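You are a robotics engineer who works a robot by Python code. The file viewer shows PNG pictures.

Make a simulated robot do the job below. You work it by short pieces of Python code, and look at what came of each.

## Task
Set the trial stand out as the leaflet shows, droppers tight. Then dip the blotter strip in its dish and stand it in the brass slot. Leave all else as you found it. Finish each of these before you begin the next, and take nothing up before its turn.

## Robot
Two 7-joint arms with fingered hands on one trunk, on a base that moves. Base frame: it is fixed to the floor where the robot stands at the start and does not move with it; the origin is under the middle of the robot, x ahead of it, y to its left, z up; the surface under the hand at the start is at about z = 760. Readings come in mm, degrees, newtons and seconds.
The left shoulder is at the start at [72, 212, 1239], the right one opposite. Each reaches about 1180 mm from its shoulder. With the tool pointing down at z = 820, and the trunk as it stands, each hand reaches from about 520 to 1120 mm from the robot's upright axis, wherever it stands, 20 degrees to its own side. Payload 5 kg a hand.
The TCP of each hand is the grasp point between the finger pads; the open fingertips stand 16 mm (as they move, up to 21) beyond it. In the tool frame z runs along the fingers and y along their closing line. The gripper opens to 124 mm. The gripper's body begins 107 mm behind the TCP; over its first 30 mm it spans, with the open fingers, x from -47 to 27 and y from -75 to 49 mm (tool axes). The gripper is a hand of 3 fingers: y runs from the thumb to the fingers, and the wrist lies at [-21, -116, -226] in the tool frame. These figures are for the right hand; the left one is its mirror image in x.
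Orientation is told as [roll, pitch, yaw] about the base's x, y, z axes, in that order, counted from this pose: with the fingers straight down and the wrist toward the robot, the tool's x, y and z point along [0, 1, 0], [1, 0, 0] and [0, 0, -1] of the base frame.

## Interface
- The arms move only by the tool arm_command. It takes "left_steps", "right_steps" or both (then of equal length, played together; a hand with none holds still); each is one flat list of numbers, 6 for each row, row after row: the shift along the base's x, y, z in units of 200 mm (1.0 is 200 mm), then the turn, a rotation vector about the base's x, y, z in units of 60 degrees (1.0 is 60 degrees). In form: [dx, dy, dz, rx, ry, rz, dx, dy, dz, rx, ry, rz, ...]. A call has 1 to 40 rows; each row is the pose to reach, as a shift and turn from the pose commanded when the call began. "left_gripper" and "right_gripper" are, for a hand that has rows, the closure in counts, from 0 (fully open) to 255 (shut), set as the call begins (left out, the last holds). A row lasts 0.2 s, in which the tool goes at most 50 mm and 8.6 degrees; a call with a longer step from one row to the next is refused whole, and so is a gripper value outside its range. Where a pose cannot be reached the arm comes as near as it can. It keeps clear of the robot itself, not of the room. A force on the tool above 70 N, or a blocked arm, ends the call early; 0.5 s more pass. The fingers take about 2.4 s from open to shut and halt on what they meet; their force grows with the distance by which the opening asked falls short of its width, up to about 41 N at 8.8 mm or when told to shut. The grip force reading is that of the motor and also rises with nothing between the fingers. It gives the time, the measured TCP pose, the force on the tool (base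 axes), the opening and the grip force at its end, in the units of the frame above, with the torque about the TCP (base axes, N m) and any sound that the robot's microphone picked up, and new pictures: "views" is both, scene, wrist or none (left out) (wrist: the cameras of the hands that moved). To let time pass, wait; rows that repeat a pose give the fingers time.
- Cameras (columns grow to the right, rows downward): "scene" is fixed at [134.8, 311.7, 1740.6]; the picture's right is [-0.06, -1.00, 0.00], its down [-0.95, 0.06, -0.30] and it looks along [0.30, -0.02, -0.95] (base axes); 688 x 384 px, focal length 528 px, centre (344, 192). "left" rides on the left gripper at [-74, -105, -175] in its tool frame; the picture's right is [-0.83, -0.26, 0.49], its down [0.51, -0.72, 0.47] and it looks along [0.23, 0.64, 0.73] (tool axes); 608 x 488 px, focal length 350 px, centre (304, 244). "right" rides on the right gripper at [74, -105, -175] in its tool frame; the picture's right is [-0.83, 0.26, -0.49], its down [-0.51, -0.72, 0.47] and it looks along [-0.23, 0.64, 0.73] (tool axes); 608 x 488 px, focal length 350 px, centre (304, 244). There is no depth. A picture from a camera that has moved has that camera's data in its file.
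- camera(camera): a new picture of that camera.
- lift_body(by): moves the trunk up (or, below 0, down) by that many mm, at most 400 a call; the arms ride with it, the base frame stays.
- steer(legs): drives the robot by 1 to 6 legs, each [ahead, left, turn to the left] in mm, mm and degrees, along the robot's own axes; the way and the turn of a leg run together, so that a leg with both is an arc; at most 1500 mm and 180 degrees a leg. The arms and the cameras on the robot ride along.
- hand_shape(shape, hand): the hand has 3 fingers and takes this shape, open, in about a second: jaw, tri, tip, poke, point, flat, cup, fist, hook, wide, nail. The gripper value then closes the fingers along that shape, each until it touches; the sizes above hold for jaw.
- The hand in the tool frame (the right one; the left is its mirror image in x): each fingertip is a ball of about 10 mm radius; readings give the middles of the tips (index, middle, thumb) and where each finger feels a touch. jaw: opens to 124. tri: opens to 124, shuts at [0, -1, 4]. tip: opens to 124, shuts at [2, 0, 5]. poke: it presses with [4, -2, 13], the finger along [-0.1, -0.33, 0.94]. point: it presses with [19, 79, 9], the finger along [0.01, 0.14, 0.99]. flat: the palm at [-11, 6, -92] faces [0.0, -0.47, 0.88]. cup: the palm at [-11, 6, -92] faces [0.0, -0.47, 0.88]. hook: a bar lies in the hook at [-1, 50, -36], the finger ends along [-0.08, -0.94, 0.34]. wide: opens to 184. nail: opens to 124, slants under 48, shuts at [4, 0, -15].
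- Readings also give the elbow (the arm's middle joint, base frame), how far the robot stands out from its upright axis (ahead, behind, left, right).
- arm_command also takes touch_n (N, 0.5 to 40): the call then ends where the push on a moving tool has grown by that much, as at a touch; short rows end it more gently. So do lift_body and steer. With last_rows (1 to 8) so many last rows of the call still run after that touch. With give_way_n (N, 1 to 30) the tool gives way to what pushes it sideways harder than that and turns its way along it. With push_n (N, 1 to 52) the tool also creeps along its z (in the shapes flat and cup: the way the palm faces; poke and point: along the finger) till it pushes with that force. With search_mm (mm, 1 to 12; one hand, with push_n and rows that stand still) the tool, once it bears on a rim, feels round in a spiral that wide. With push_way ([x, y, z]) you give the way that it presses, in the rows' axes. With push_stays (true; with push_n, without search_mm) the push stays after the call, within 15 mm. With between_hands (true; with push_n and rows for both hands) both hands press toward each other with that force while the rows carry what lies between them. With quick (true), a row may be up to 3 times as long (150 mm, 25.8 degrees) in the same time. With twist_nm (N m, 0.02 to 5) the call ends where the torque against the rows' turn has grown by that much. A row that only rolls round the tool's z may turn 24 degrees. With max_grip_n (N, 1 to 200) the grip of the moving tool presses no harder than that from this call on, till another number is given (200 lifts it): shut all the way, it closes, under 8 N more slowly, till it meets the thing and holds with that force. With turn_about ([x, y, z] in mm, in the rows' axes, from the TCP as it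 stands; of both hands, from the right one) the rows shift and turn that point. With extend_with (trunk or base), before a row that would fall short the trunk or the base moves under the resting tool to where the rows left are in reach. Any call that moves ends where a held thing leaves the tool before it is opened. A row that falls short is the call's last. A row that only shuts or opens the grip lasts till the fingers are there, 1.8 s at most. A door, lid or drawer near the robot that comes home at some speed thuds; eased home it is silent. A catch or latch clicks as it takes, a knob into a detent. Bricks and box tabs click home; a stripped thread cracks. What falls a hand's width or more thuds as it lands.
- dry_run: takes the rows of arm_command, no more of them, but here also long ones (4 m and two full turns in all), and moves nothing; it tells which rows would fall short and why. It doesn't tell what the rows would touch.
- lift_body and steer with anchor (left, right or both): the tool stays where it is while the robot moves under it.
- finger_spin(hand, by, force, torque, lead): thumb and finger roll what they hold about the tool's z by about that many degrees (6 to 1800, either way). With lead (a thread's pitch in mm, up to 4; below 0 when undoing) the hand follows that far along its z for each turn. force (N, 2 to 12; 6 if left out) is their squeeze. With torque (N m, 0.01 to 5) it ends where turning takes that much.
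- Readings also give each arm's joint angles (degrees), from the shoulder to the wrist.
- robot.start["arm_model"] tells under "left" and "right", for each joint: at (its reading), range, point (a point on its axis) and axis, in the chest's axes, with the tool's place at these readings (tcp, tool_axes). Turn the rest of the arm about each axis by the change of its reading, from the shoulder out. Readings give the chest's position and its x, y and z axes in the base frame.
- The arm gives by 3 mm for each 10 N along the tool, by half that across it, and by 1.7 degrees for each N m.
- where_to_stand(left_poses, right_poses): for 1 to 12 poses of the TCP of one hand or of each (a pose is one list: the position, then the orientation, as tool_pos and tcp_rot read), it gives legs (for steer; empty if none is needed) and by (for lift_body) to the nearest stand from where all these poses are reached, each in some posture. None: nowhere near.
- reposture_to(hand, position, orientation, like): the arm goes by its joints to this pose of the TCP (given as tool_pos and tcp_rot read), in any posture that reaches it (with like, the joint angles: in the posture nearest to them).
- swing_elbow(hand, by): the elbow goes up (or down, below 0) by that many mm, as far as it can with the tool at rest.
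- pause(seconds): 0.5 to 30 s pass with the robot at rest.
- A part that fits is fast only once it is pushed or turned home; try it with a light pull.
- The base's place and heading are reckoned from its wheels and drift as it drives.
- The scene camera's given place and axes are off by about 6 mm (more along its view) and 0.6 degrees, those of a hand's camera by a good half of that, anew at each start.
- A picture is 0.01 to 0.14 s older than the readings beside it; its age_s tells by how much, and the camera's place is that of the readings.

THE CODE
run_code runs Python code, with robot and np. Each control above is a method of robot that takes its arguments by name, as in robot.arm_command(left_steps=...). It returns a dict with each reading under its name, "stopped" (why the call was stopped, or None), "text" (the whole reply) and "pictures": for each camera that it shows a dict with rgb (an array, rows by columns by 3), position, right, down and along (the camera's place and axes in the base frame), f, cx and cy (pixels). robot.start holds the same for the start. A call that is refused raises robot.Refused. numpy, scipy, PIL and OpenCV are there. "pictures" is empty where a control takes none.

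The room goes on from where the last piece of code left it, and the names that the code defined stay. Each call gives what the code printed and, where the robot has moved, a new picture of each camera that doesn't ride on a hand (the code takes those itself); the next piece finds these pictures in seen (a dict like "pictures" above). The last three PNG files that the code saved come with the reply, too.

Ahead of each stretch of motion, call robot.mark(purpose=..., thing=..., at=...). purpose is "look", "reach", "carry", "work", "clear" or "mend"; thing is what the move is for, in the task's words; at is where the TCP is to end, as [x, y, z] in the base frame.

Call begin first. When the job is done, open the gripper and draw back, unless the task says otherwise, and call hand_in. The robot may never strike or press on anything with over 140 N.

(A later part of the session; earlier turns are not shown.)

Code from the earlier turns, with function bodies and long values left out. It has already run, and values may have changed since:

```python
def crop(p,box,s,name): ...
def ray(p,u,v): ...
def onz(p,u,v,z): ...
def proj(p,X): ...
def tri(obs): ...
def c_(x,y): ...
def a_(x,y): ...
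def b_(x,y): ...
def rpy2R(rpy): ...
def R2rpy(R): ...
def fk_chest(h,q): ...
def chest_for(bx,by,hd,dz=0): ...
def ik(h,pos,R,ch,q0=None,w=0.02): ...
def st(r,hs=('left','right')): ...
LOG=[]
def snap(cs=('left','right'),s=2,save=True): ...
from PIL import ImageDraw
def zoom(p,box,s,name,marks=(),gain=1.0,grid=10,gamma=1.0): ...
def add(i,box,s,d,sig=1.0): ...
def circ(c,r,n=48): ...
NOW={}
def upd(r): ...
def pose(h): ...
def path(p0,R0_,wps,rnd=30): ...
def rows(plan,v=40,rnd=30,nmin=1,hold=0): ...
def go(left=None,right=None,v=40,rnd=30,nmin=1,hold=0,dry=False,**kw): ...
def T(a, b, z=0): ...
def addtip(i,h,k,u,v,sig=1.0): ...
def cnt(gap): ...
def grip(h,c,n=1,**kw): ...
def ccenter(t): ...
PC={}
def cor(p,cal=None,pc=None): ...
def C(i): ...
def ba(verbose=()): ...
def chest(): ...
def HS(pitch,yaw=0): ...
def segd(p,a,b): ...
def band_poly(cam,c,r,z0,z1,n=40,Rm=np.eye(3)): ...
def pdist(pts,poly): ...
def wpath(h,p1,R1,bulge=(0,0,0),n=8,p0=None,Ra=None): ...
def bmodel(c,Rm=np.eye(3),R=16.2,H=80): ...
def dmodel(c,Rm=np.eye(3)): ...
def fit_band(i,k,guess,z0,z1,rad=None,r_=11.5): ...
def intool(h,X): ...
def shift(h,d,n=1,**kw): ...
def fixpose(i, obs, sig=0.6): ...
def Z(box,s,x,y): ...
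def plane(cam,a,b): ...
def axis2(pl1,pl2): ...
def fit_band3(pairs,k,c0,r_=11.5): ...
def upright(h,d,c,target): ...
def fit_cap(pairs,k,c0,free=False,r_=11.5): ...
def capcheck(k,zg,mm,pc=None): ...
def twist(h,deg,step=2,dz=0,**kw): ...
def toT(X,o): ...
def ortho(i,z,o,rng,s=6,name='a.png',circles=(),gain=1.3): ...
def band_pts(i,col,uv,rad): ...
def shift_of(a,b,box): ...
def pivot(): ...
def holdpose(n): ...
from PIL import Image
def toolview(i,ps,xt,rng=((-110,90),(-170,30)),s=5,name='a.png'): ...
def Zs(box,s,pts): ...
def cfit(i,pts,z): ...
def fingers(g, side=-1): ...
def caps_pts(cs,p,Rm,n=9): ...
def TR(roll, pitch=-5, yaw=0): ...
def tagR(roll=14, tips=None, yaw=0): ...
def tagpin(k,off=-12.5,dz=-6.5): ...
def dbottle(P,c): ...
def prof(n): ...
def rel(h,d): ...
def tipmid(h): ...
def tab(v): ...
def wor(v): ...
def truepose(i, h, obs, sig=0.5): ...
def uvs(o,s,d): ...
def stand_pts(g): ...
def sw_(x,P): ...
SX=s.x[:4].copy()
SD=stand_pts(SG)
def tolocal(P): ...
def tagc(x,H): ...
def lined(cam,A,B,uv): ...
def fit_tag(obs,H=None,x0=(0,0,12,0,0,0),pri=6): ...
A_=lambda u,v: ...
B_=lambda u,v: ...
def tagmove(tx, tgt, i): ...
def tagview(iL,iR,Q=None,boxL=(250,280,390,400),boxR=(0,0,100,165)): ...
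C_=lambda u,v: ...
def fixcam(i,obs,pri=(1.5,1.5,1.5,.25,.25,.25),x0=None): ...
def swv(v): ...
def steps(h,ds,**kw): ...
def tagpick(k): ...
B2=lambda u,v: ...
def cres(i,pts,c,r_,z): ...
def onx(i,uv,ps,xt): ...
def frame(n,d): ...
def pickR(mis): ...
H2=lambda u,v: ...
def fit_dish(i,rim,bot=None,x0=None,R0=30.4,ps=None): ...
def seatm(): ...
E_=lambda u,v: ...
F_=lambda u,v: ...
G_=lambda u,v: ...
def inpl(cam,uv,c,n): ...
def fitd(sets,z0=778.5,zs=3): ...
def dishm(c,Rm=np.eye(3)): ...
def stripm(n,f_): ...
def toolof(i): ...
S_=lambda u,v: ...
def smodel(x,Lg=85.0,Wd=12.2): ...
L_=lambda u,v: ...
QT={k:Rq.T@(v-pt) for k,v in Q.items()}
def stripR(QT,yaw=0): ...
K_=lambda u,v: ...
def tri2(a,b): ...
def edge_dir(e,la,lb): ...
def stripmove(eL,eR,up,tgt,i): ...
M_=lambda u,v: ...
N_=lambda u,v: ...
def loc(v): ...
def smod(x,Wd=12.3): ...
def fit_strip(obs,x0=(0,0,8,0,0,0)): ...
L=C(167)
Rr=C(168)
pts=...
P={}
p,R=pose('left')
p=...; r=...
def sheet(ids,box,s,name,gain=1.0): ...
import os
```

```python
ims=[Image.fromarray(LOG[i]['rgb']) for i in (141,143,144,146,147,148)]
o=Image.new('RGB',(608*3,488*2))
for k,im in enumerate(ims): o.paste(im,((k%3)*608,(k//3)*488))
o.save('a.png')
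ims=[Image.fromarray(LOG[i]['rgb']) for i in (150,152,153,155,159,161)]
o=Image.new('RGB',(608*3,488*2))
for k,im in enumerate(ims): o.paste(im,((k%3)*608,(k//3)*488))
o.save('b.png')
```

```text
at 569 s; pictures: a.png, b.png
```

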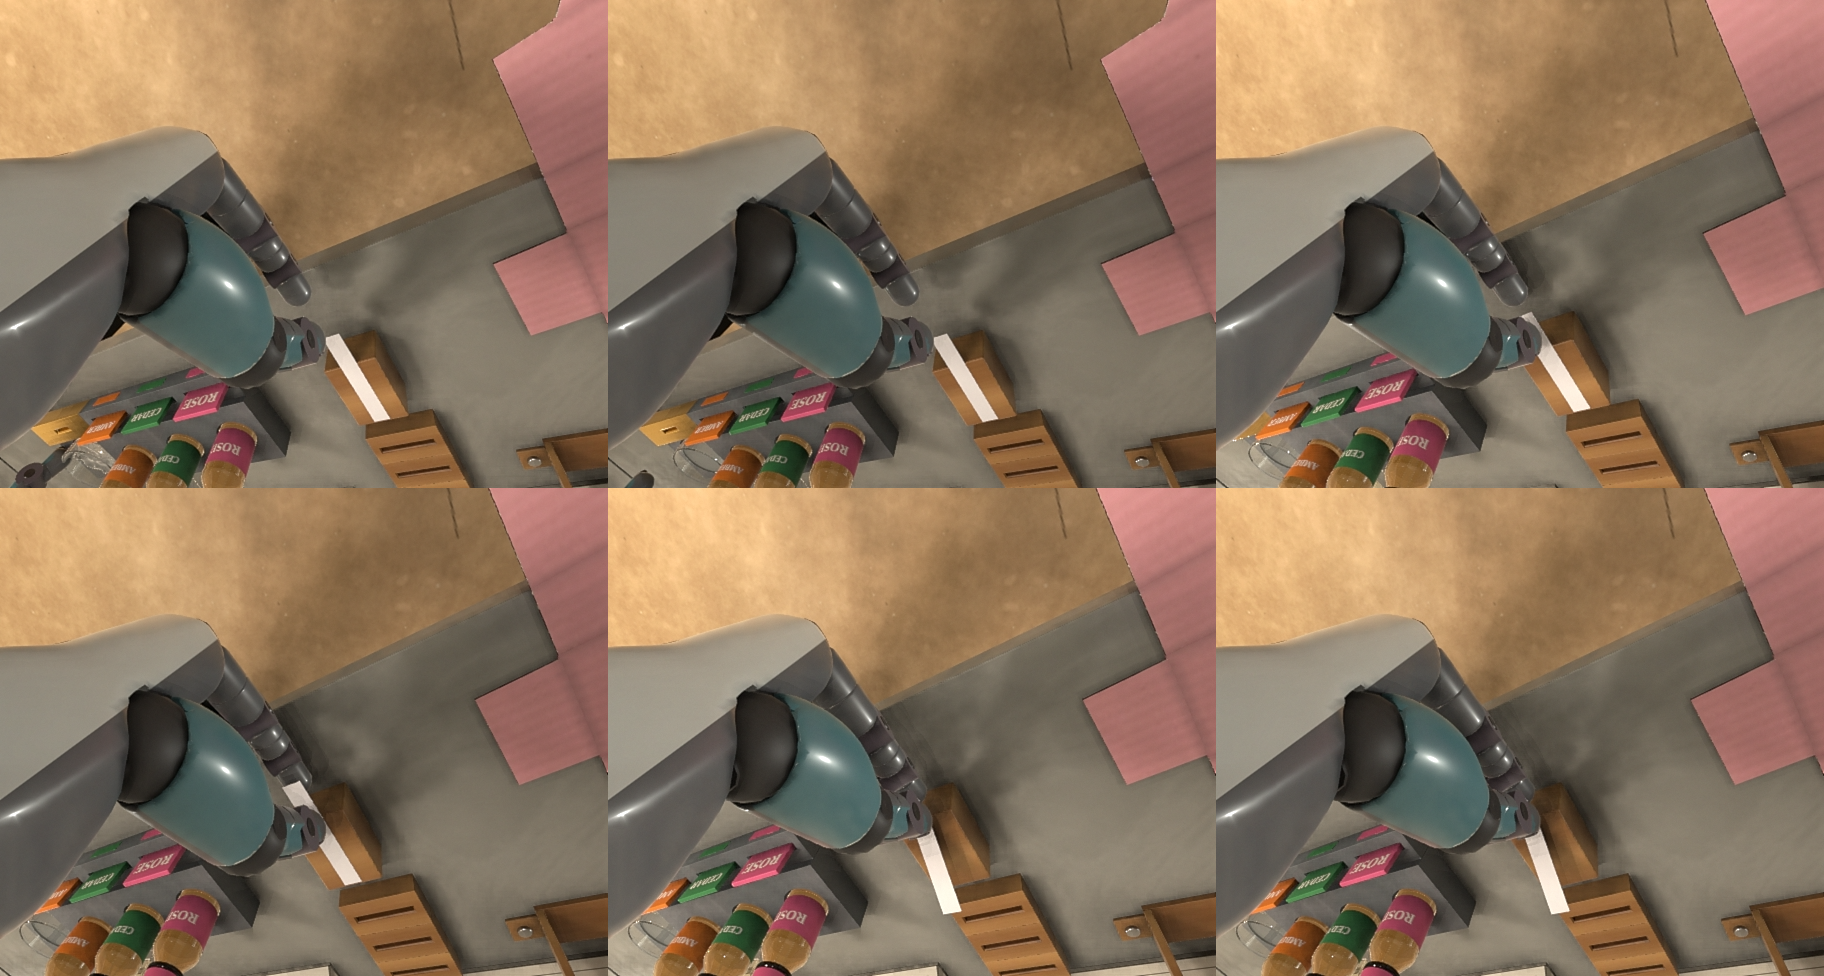

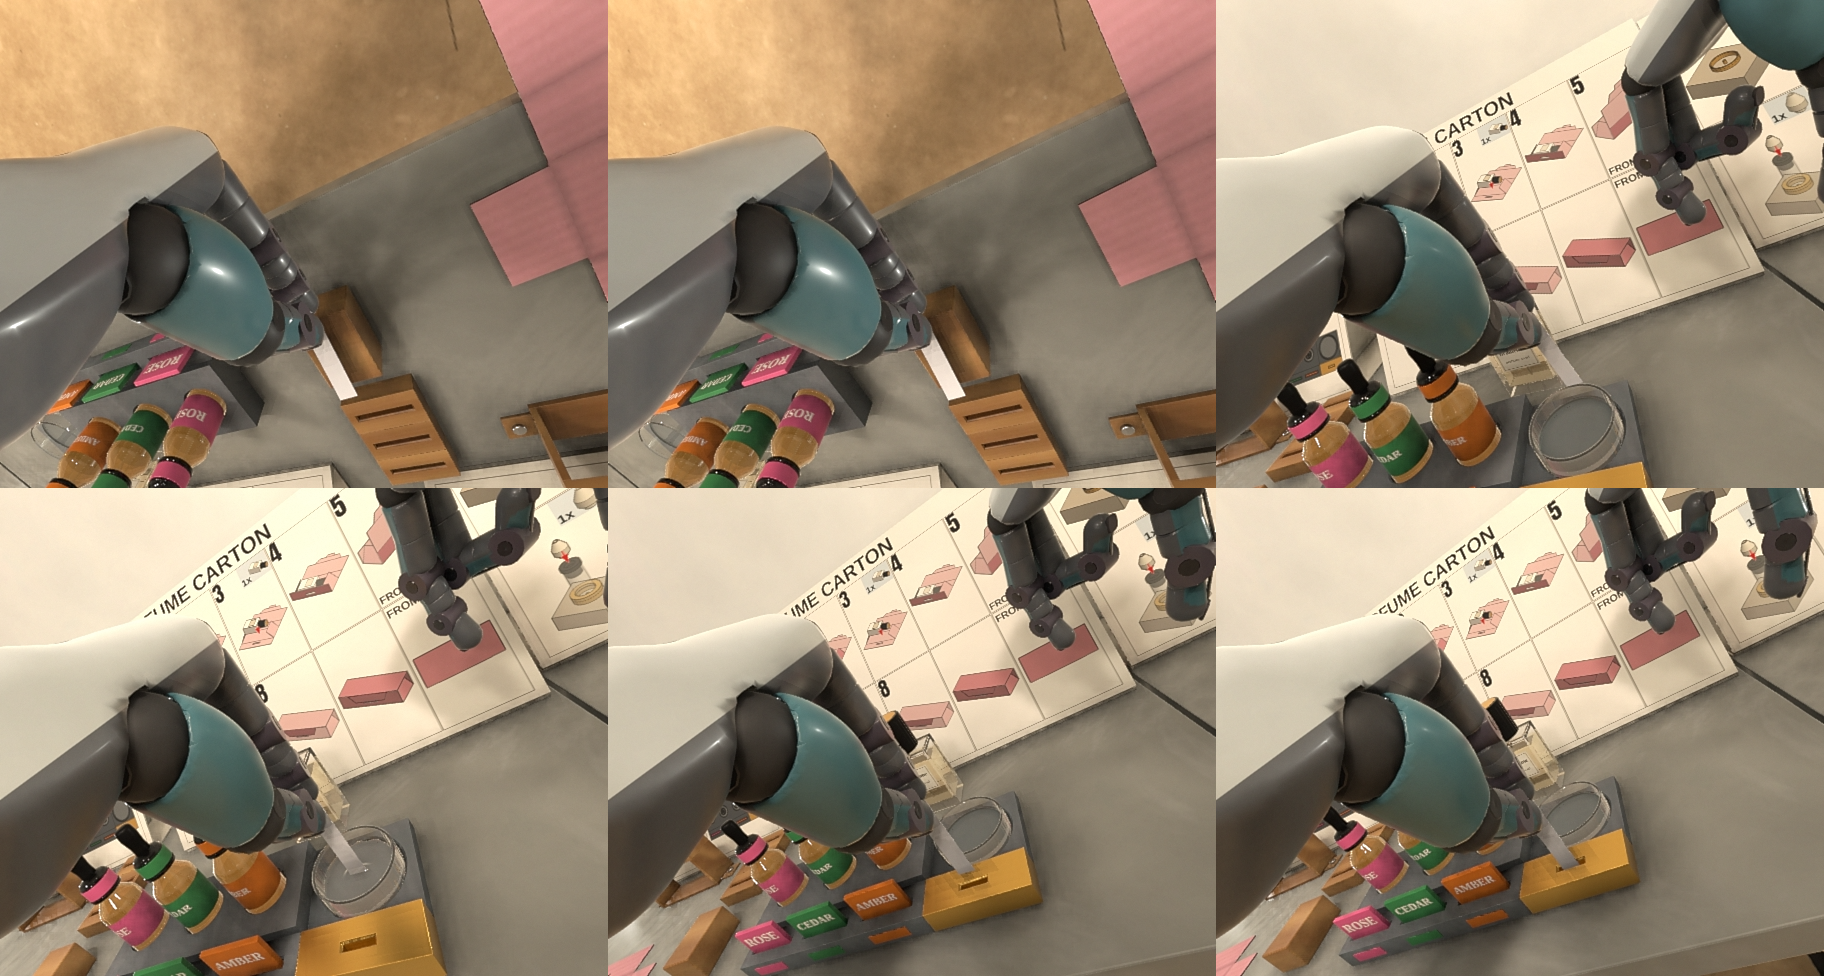

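```python
sheet([141,146],(270,280,410,430),6.5,'a.png')
sheet([159,161],(305,310,385,410),10,'b.png')
sheet([160,162],(10,60,80,195),8,'c.png',1.6)
os.remove('t.png')
```

```text
at 569 s; pictures: a.png, b.png, c.png
```

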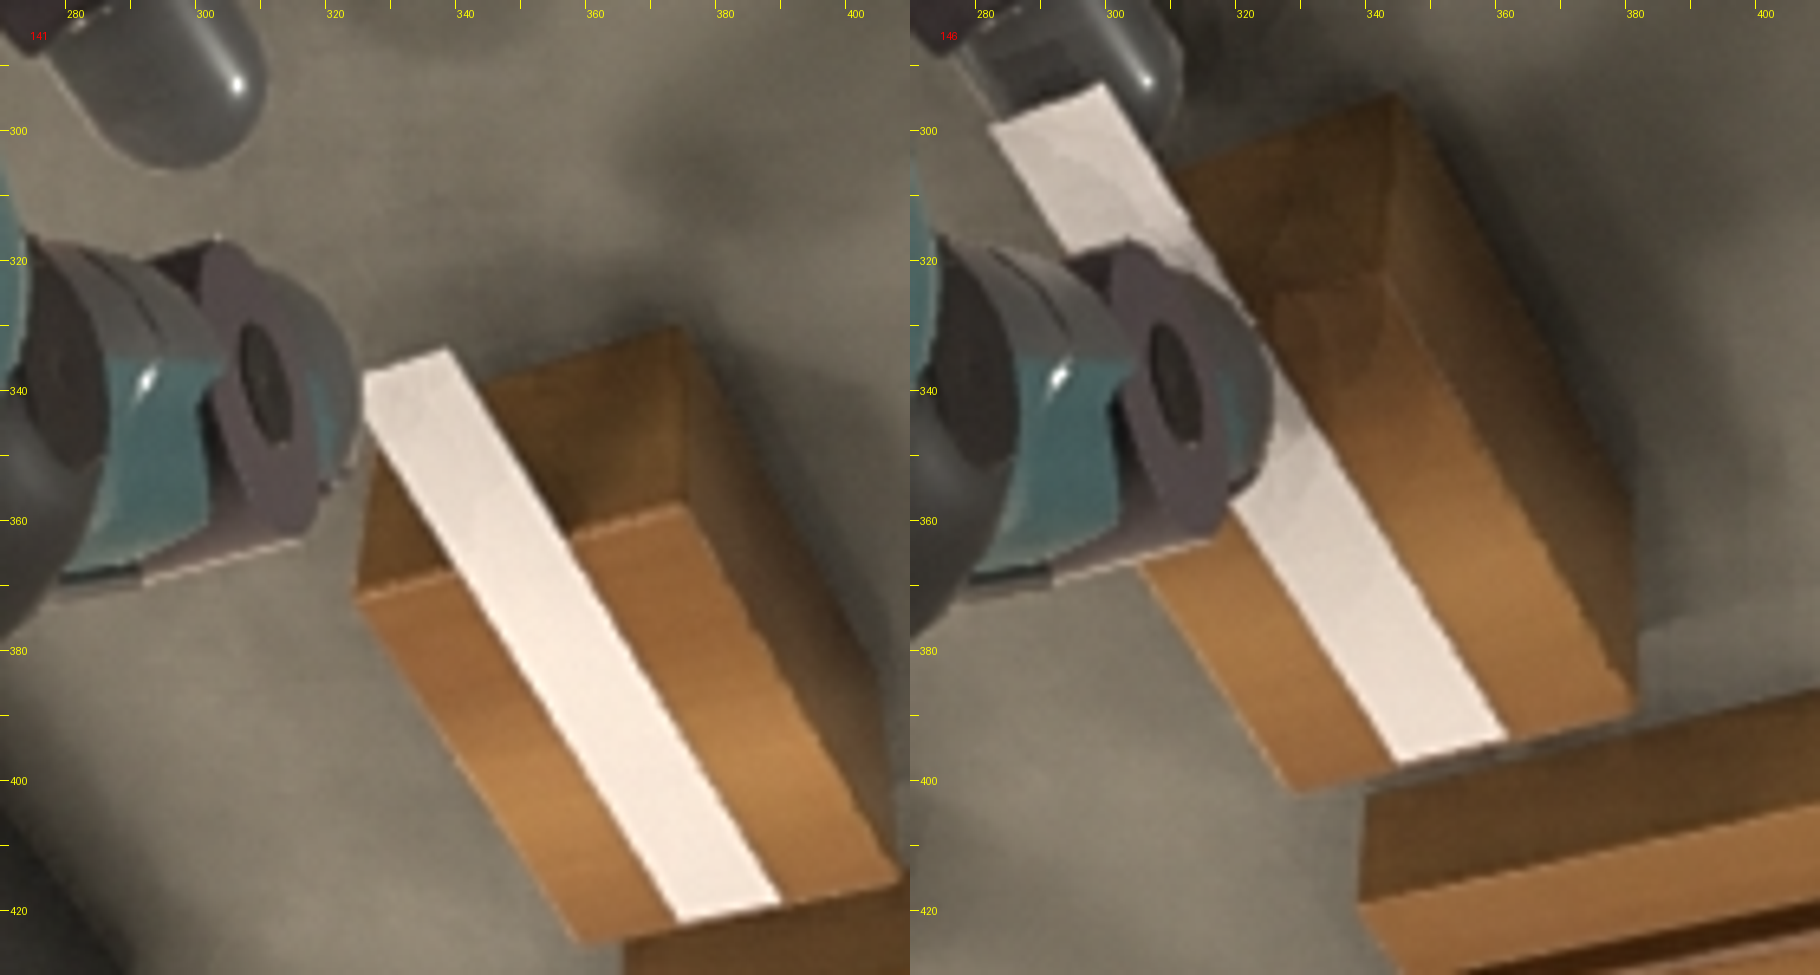

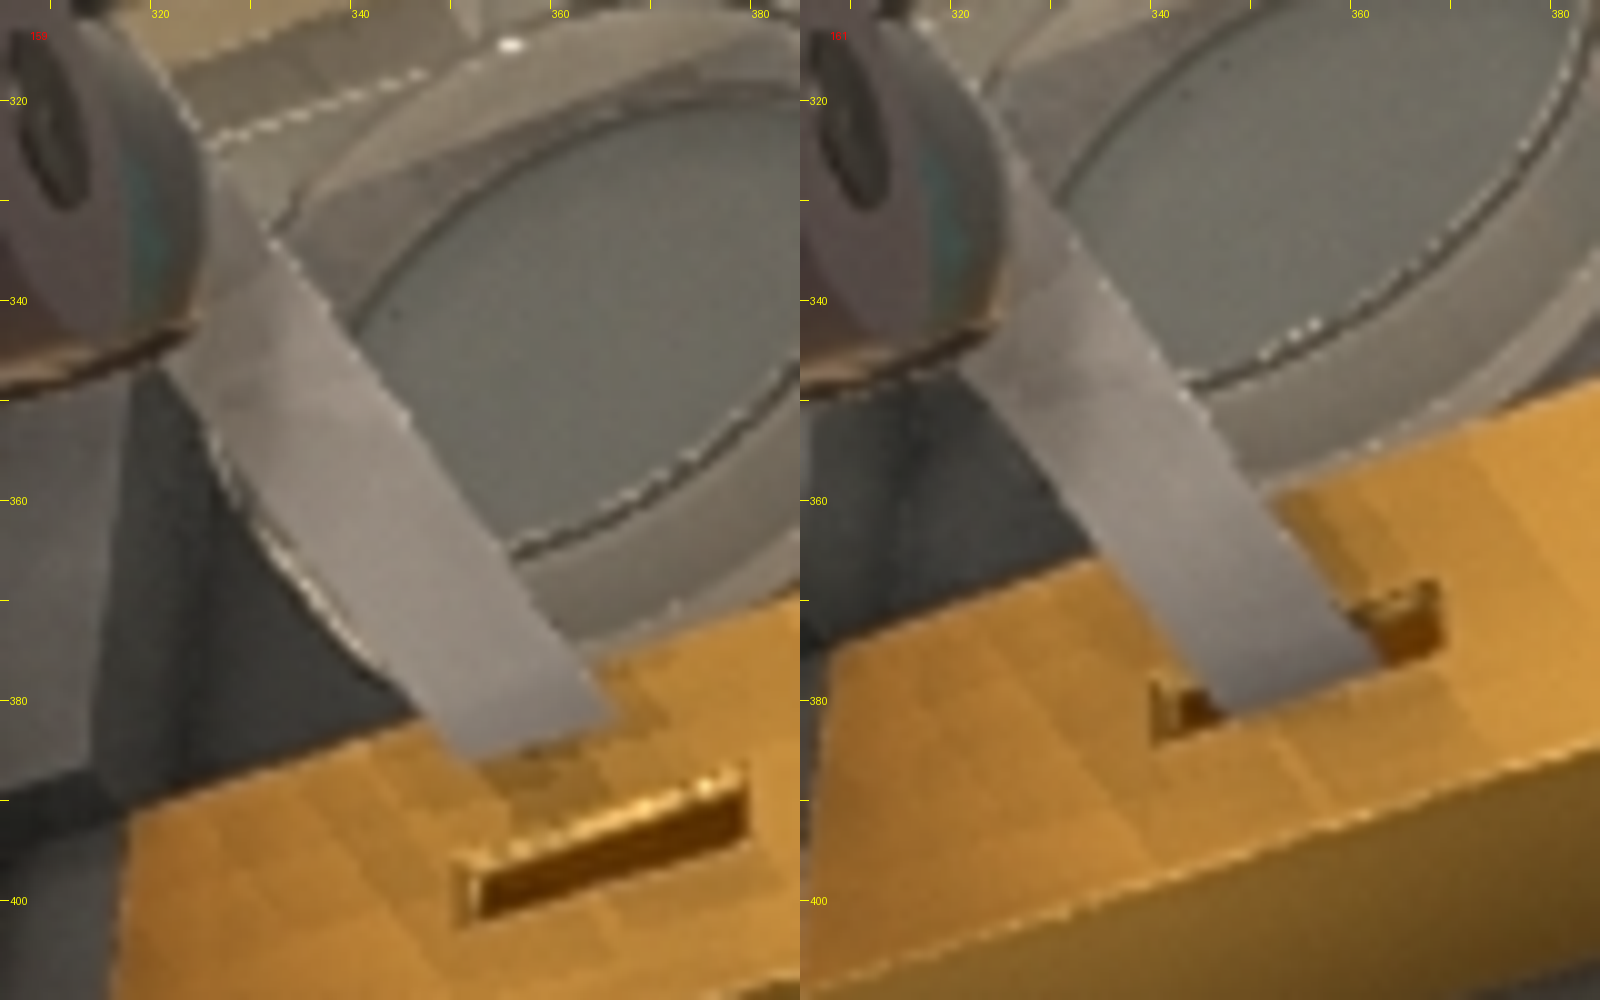

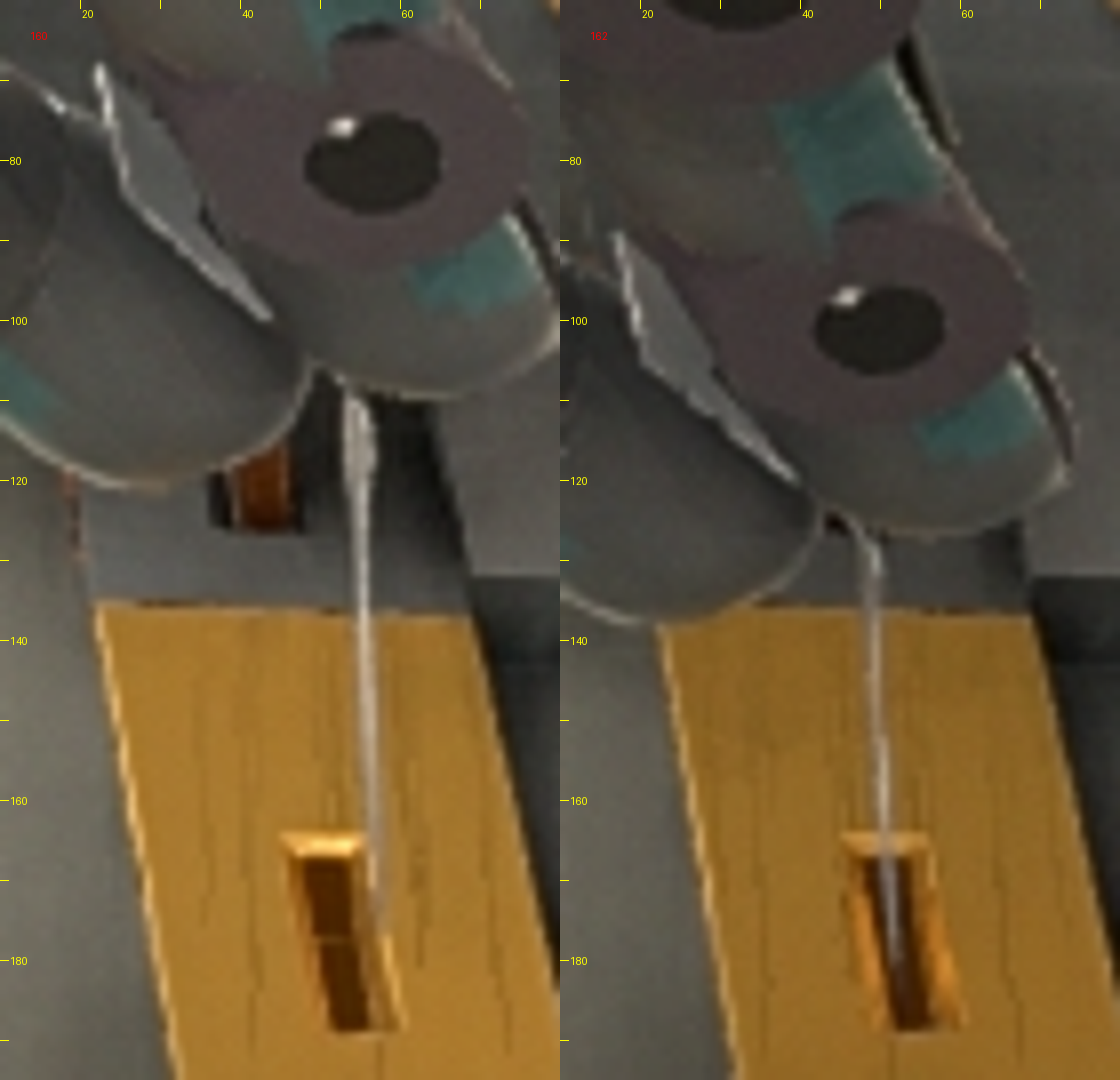

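```python
a=tri([(C(141),338.7,333.5),(C(146),299.7,292.7)]);b=tri([(C(141),390.2,418.8),(C(146),362,393.5)]);print(a,b,np.linalg.norm(a[0]-b[0]))
eR=tri([(C(159),367.3,381.8),(C(160),57,177)]); print('endR',loc(eR[0]),eR[1])
def onplane(p,u,v,y):
    o,d=ray(p,u,v); a=loc(o); b=loc(o+d)-a; t=(y-a[1])/b[1]; return a+t*b
y=loc(eR[0])[1]
for k,uv in {'endR':(57,177),'creaseR':(56.5,117),'topR':(25,83)}.items(): print(k,onplane(C(160),*uv,y+ (0 if k=='endR' else 1.5)))
print('topL',onplane(C(160),22.3,68,y+13.5))
print('166: topR',onplane(C(166),38.3,113,-4.5),'creaseR',onplane(C(166),62,140,-4.5))
print('168: creaseR',onplane(C(168),94.2,121.5,-1.7),'topR(left cam)',onplane(C(167),282.7,269,-0.5))
for i in (159,161,163,165,167): print(i,loc(toolof(i)[0]))
```

```text
(array([372.89, 250.69, 791.36]), [0.1, 0.1]) (array([457.08, 260.79, 791.53]), [0.0, 0.0]) 84.79603751600172
endR [ 1.78 -6.27  8.32] [0.2, 0.2]
endR [ 1.75 -6.27  8.  ]
creaseR [ 3.32 -4.77 65.79]
topR [-9.85 -4.77 88.98]
topL [-9.77  7.23 88.16]
166: topR [-5.39 -4.5  67.68] creaseR [ 5.71 -4.5  45.31]
168: creaseR [23.88 -1.7  60.98] topR(left cam) [16.24 -0.5  82.66]
159 [-3.24  2.31 82.22]
161 [-6.31  2.42 66.83]
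163 [ 2.6  -1.14 61.36]
165 [ 2.7  -1.04 61.58]
167 [ 0.22  1.48 61.02]
at 569 s; pictures: none, as the robot has not moved
```

```python
d=swv([-2.5,0,-4.0]); p,R=pose('left')
robot.mark(purpose='mend',thing='blotter strip',at=list(map(float,np.round(p+d,1))))
r=steps('left',[d*k/3 for k in (1,2,3)])
def chk(box=(260,260,440,430)):
    o=snap(save=False); n=len(LOG); PC[n-2]=PC[167]; PC[n-1]=PC[160]
    zoom(LOG[-2],box,6,'a.png')
    zoom(LOG[-1],(0,60,150,240),6,'b.png',gain=1.6)
chk()
```

```text
t 569.6 stopped None
left [430.4, -69.8, 837.9] [-1.6, -23.5, 14.2] F [-0.2, -0.4, -0.2] T [-0.01, -0.01, 0.03] gap 39.3 gf 0.1 q [64.0, -1.1, -71.6, 101.6, -24.6, -99.3, 72.6]
[[-0.3, 29.3, 4.7], [12.9, -3.8, -57.7], [-0.3, -31.8, 4.0]] None []
left idx 171
right idx 172
at 570 s; pictures: scene, a.png, b.png
```

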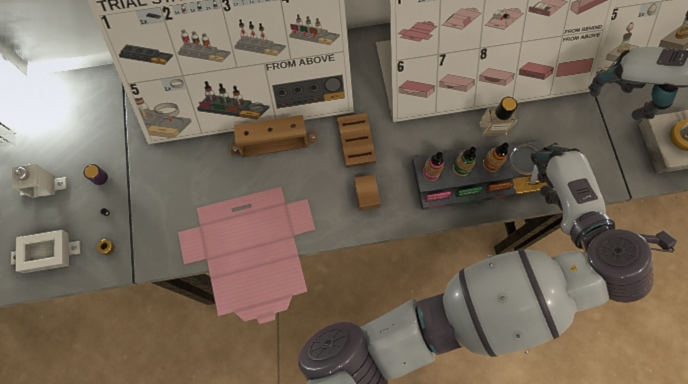

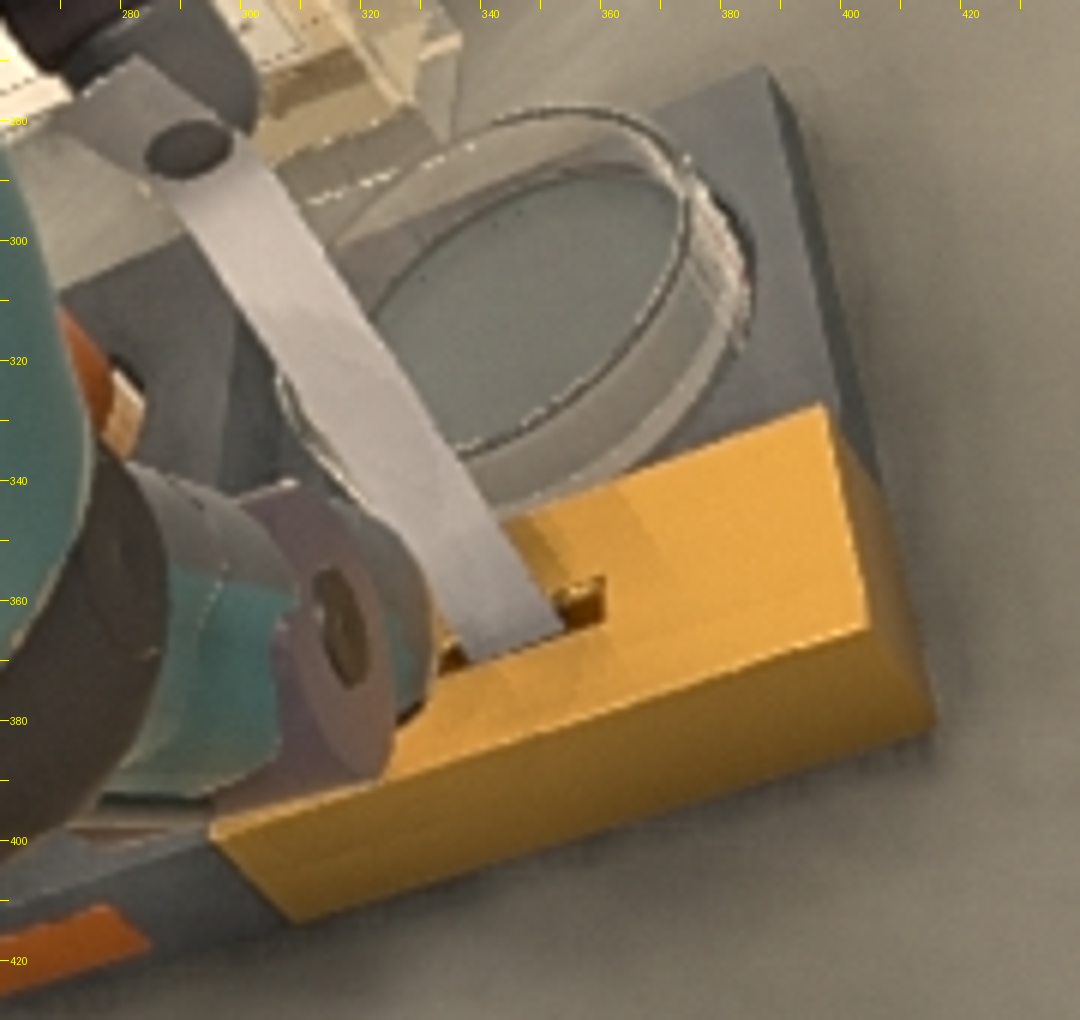

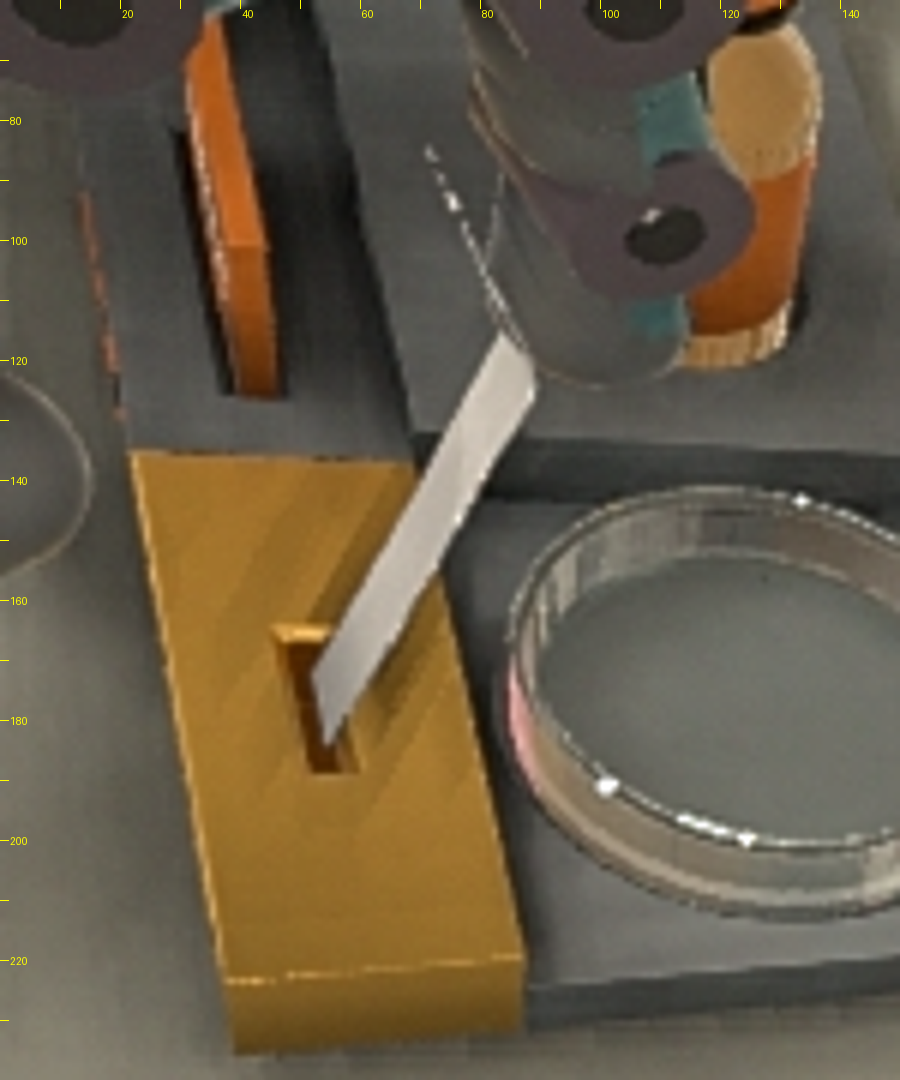

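```python
for a,b in (((338.3,370.5),(51.8,173)),((354.2,365),(54.8,184.3))):
    X,e=tri([(C(171),*a),(C(172),*b)]); print(loc(X),e)
d=swv([-3.6,-0.8,-14.5]); p,R=pose('left')
robot.mark(purpose='mend',thing='blotter strip',at=list(map(float,np.round(p+d,1))))
r=steps('left',[d*k/6 for k in range(1,7)])
chk()
```

```text
[-0.14  5.53 -2.26] [0.4, 0.4]
[ 0.14 -5.84 -1.97] [0.3, 0.3]
t 571.9 stopped None
left [427.3, -71.5, 822.9] [-1.6, -23.5, 14.2] F [1.2, 0.1, 1.1] T [0.0, -0.02, 0.02] gap 39.4 gf 0.2 q [63.7, -0.8, -72.7, 101.0, -24.9, -98.7, 73.9]
[[-0.3, 29.3, 4.7], [12.9, -3.8, -57.7], [-0.3, -31.8, 4.0]] None []
left idx 173
right idx 174
at 572 s; pictures: scene, a.png, b.png
```

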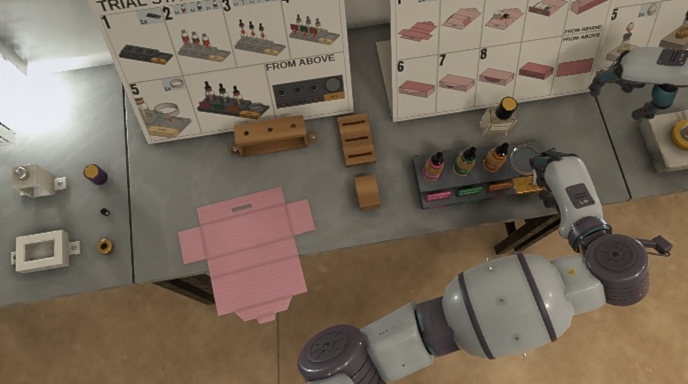

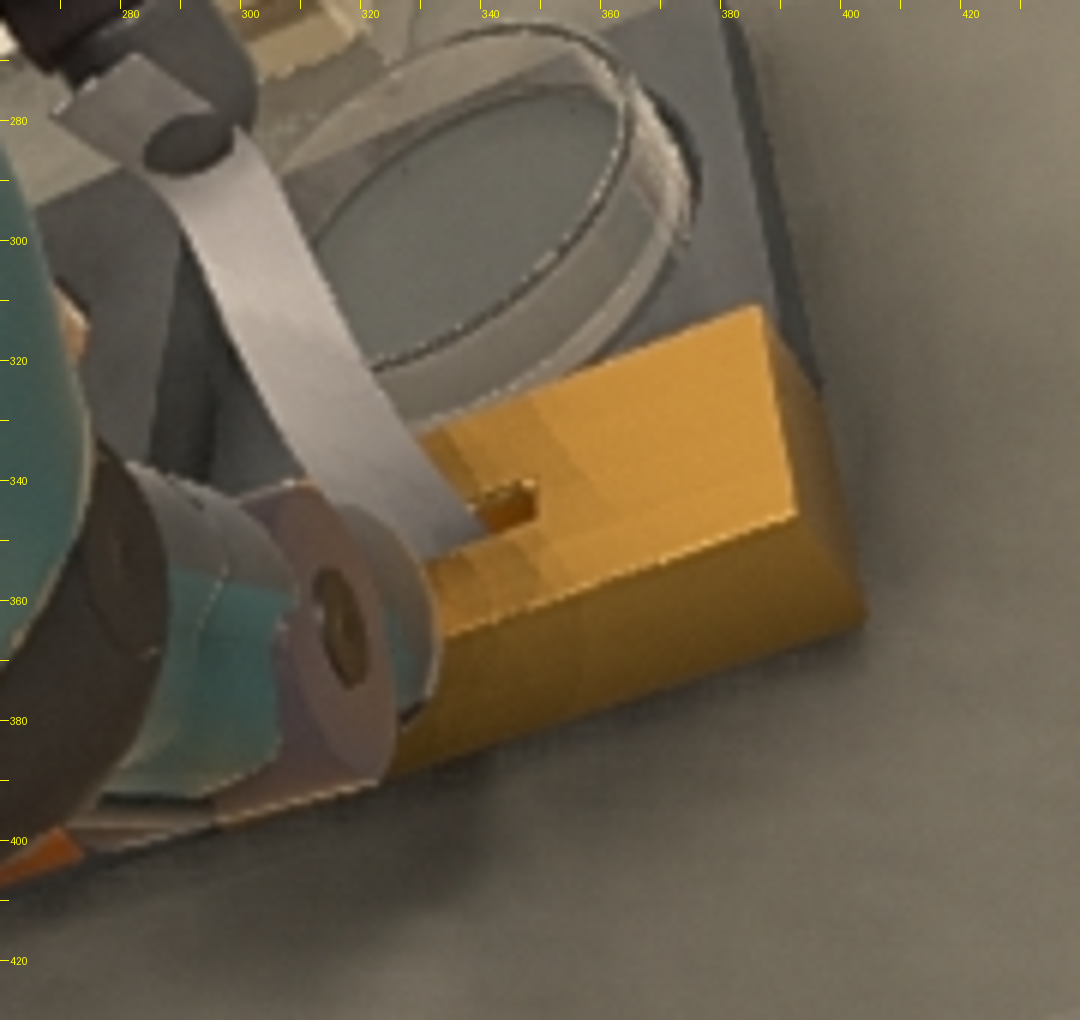

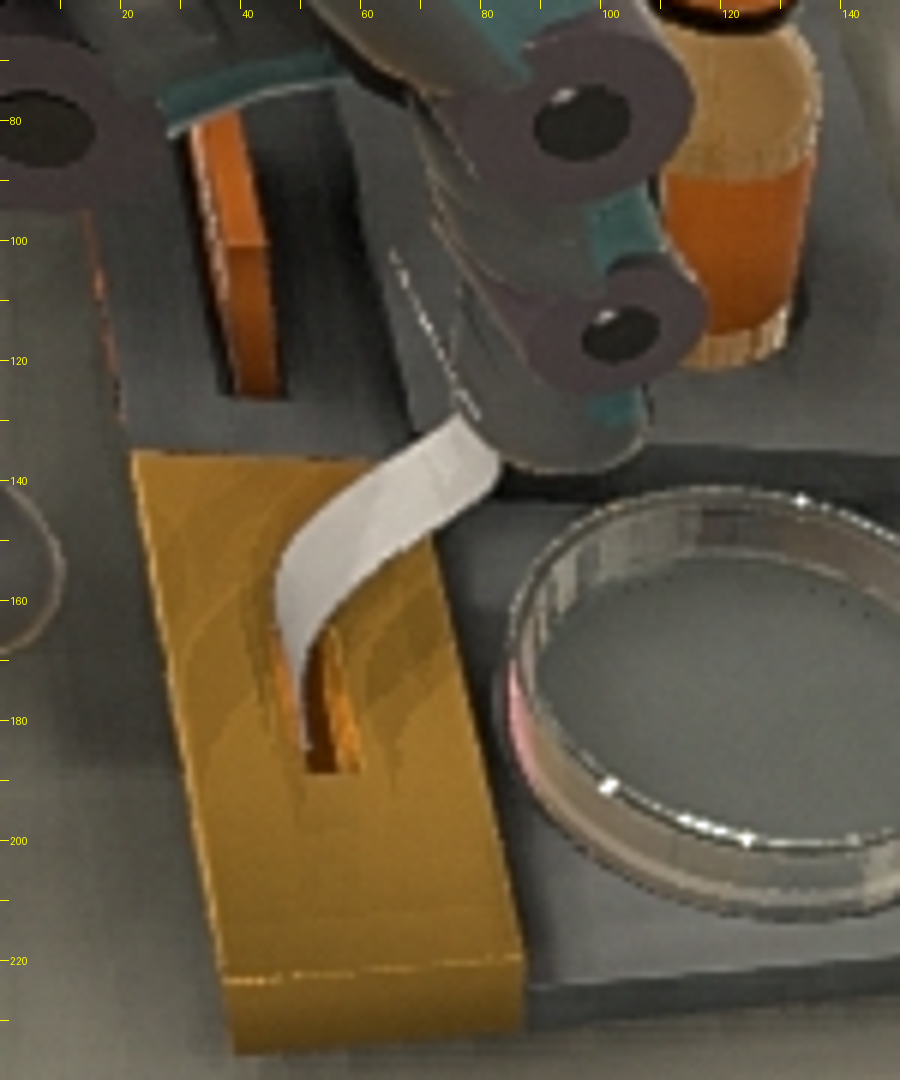

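```python
r=upd(robot.pause(seconds=2)); print(r['text'])
o=snap(save=False); n=len(LOG); PC[n-2]=PC[167]; PC[n-1]=PC[160]
sheet([171,173,175],(260,260,315,310),11,'a.png')
sheet([174,176],(40,90,115,195),9,'b.png',1.7)
os.remove('t.png')
```

```text
clock: 576.6
left_tool_pos: [427.3, -71.4, 822.8]
left_tcp_rot: [-1.6, -23.5, 14.2]
left_wrist_force: [0.2, 0.6, 0.7]
left_mean force: [0.35, -0.12, 0.88]
left_torque: [0.02, 0.01, -0.03]
left_finger_gap: 40.5
left_finger_force: 0.1
left_shape: tip
left_fingertips: [[-0.3, 29.3, 4.7], [12.9, -3.8, -57.7], [-0.3, -31.8, 4.0]]
left_joint angles: [63.6, -0.8, -72.6, 101.0, -24.9, -98.7, 73.9]
left_elbow: [109.5, 317.3, 859.5]
right_tool_pos: [557.9, -219.3, 864.0]
right_tcp_rot: [0.1, 0.2, 52.8]
right_wrist_force: [-0.8, 1.2, -0.9]
right_mean force: [-0.17, 0.03, 0.14]
right_torque: [-0.01, -0.01, 0.05]
right_finger_gap: 64.9
right_finger_force: 0.0
right_shape: tip
right_fingertips: [[-0.6, 41.7, 5.2], [-13.4, -5.0, -57.2], [-0.4, -42.6, 2.6]]
right_joint angles: [88.1, 67.7, -69.4, 91.0, 97.6, -51.0, -31.5]
right_elbow: [102.4, -501.7, 1148.8]
trunk travel left (down, up): [-433.0, 130.0]
robot x, y, heading: [-233.4, 103.5, 6.7]
stands out: [804.0, 260.0, 283.0, 723.0]
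chest position: [-180.3, 110.4, 1248.6]
chest axes: [[0.8832, 0.1047, -0.4572], [-0.1177, 0.9931, 0.0], [0.454, 0.0538, 0.8894]]
left idx 175
right idx 176
at 577 s; pictures: scene, a.png, b.png
```

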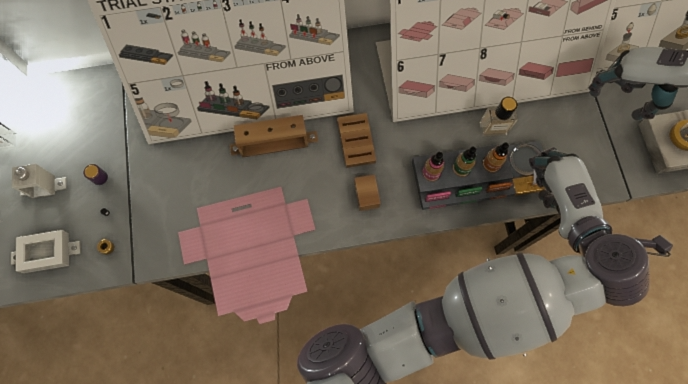

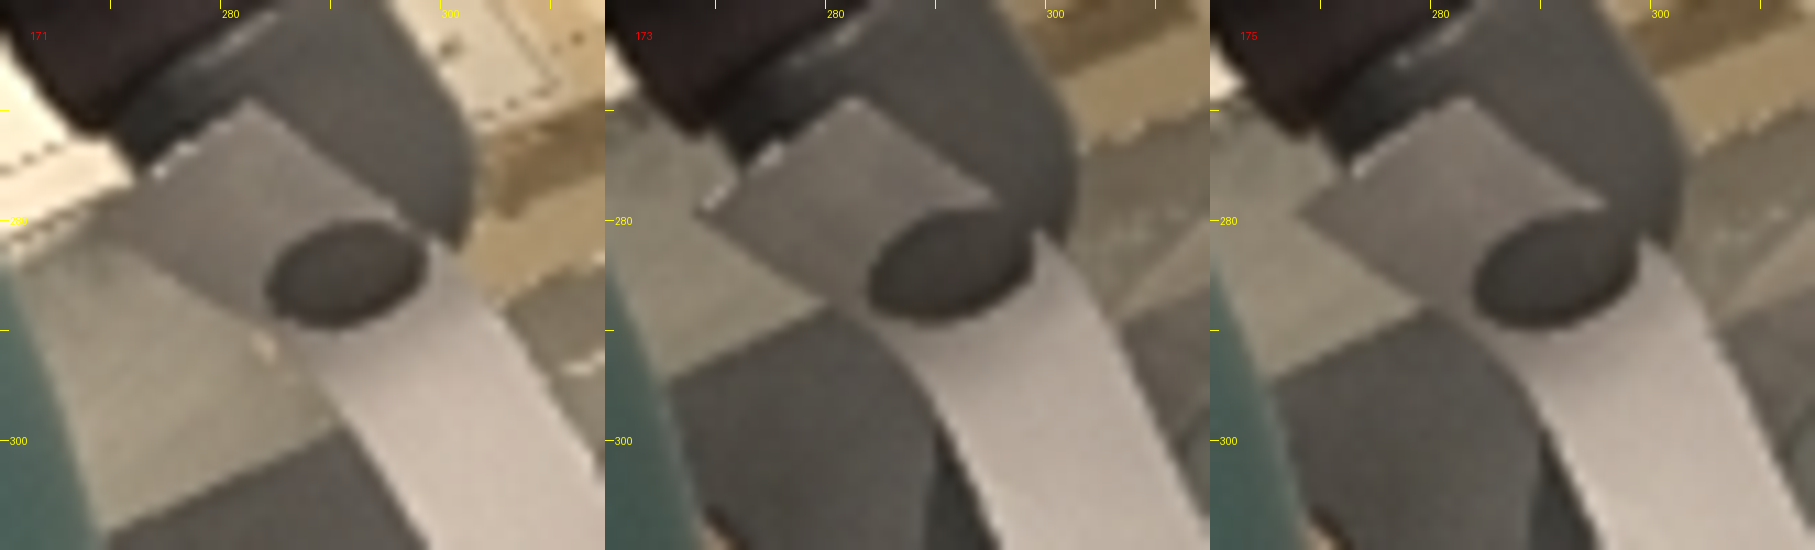

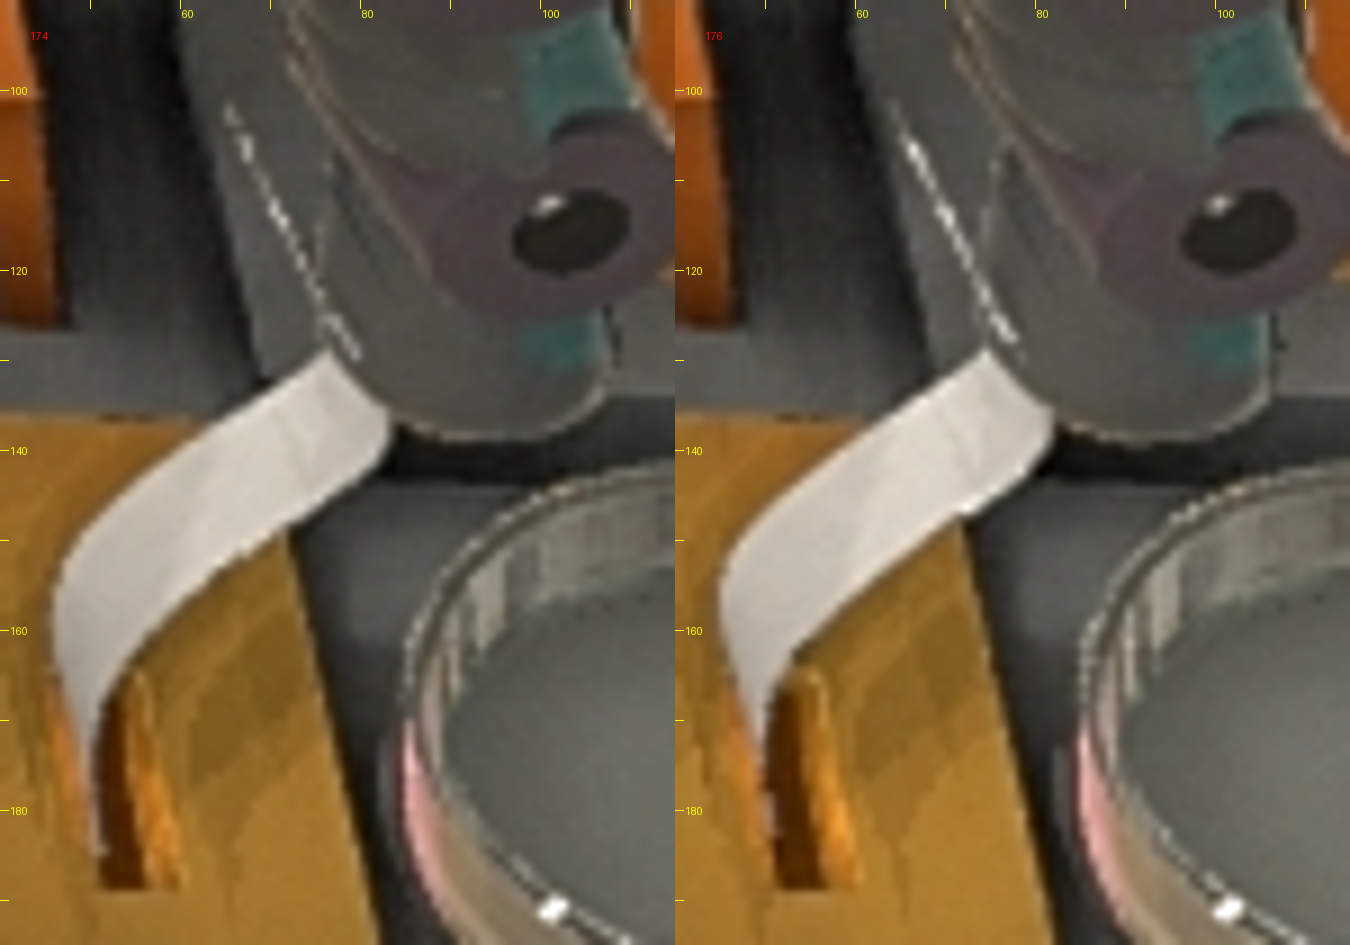

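```python
print(NOW['left_touch'])
d=swv([0.5,0,3.4]); p,R=pose('left')
robot.mark(purpose='mend',thing='blotter strip',at=list(map(float,np.round(p+d,1))))
r=steps('left',[d*k/2 for k in (1,2)])
chk()
```

```text
[[-1.5, 0.4, 3.4], None, [-1.6, -4.2, 3.4]]
t 578.1 stopped None
left [427.0, -70.8, 825.4] [-1.8, -23.4, 14.2] F [0.6, 0.2, 0.5] T [-0.02, -0.03, 0.02] gap 39.0 gf 0.0 q [63.8, -0.9, -72.4, 101.2, -24.8, -98.9, 73.6]
[[-1.8, 29.9, 4.9], [12.9, -3.8, -57.7], [-0.3, -31.8, 4.0]] None []
left idx 177
right idx 178
at 579 s; pictures: scene, a.png, b.png
```

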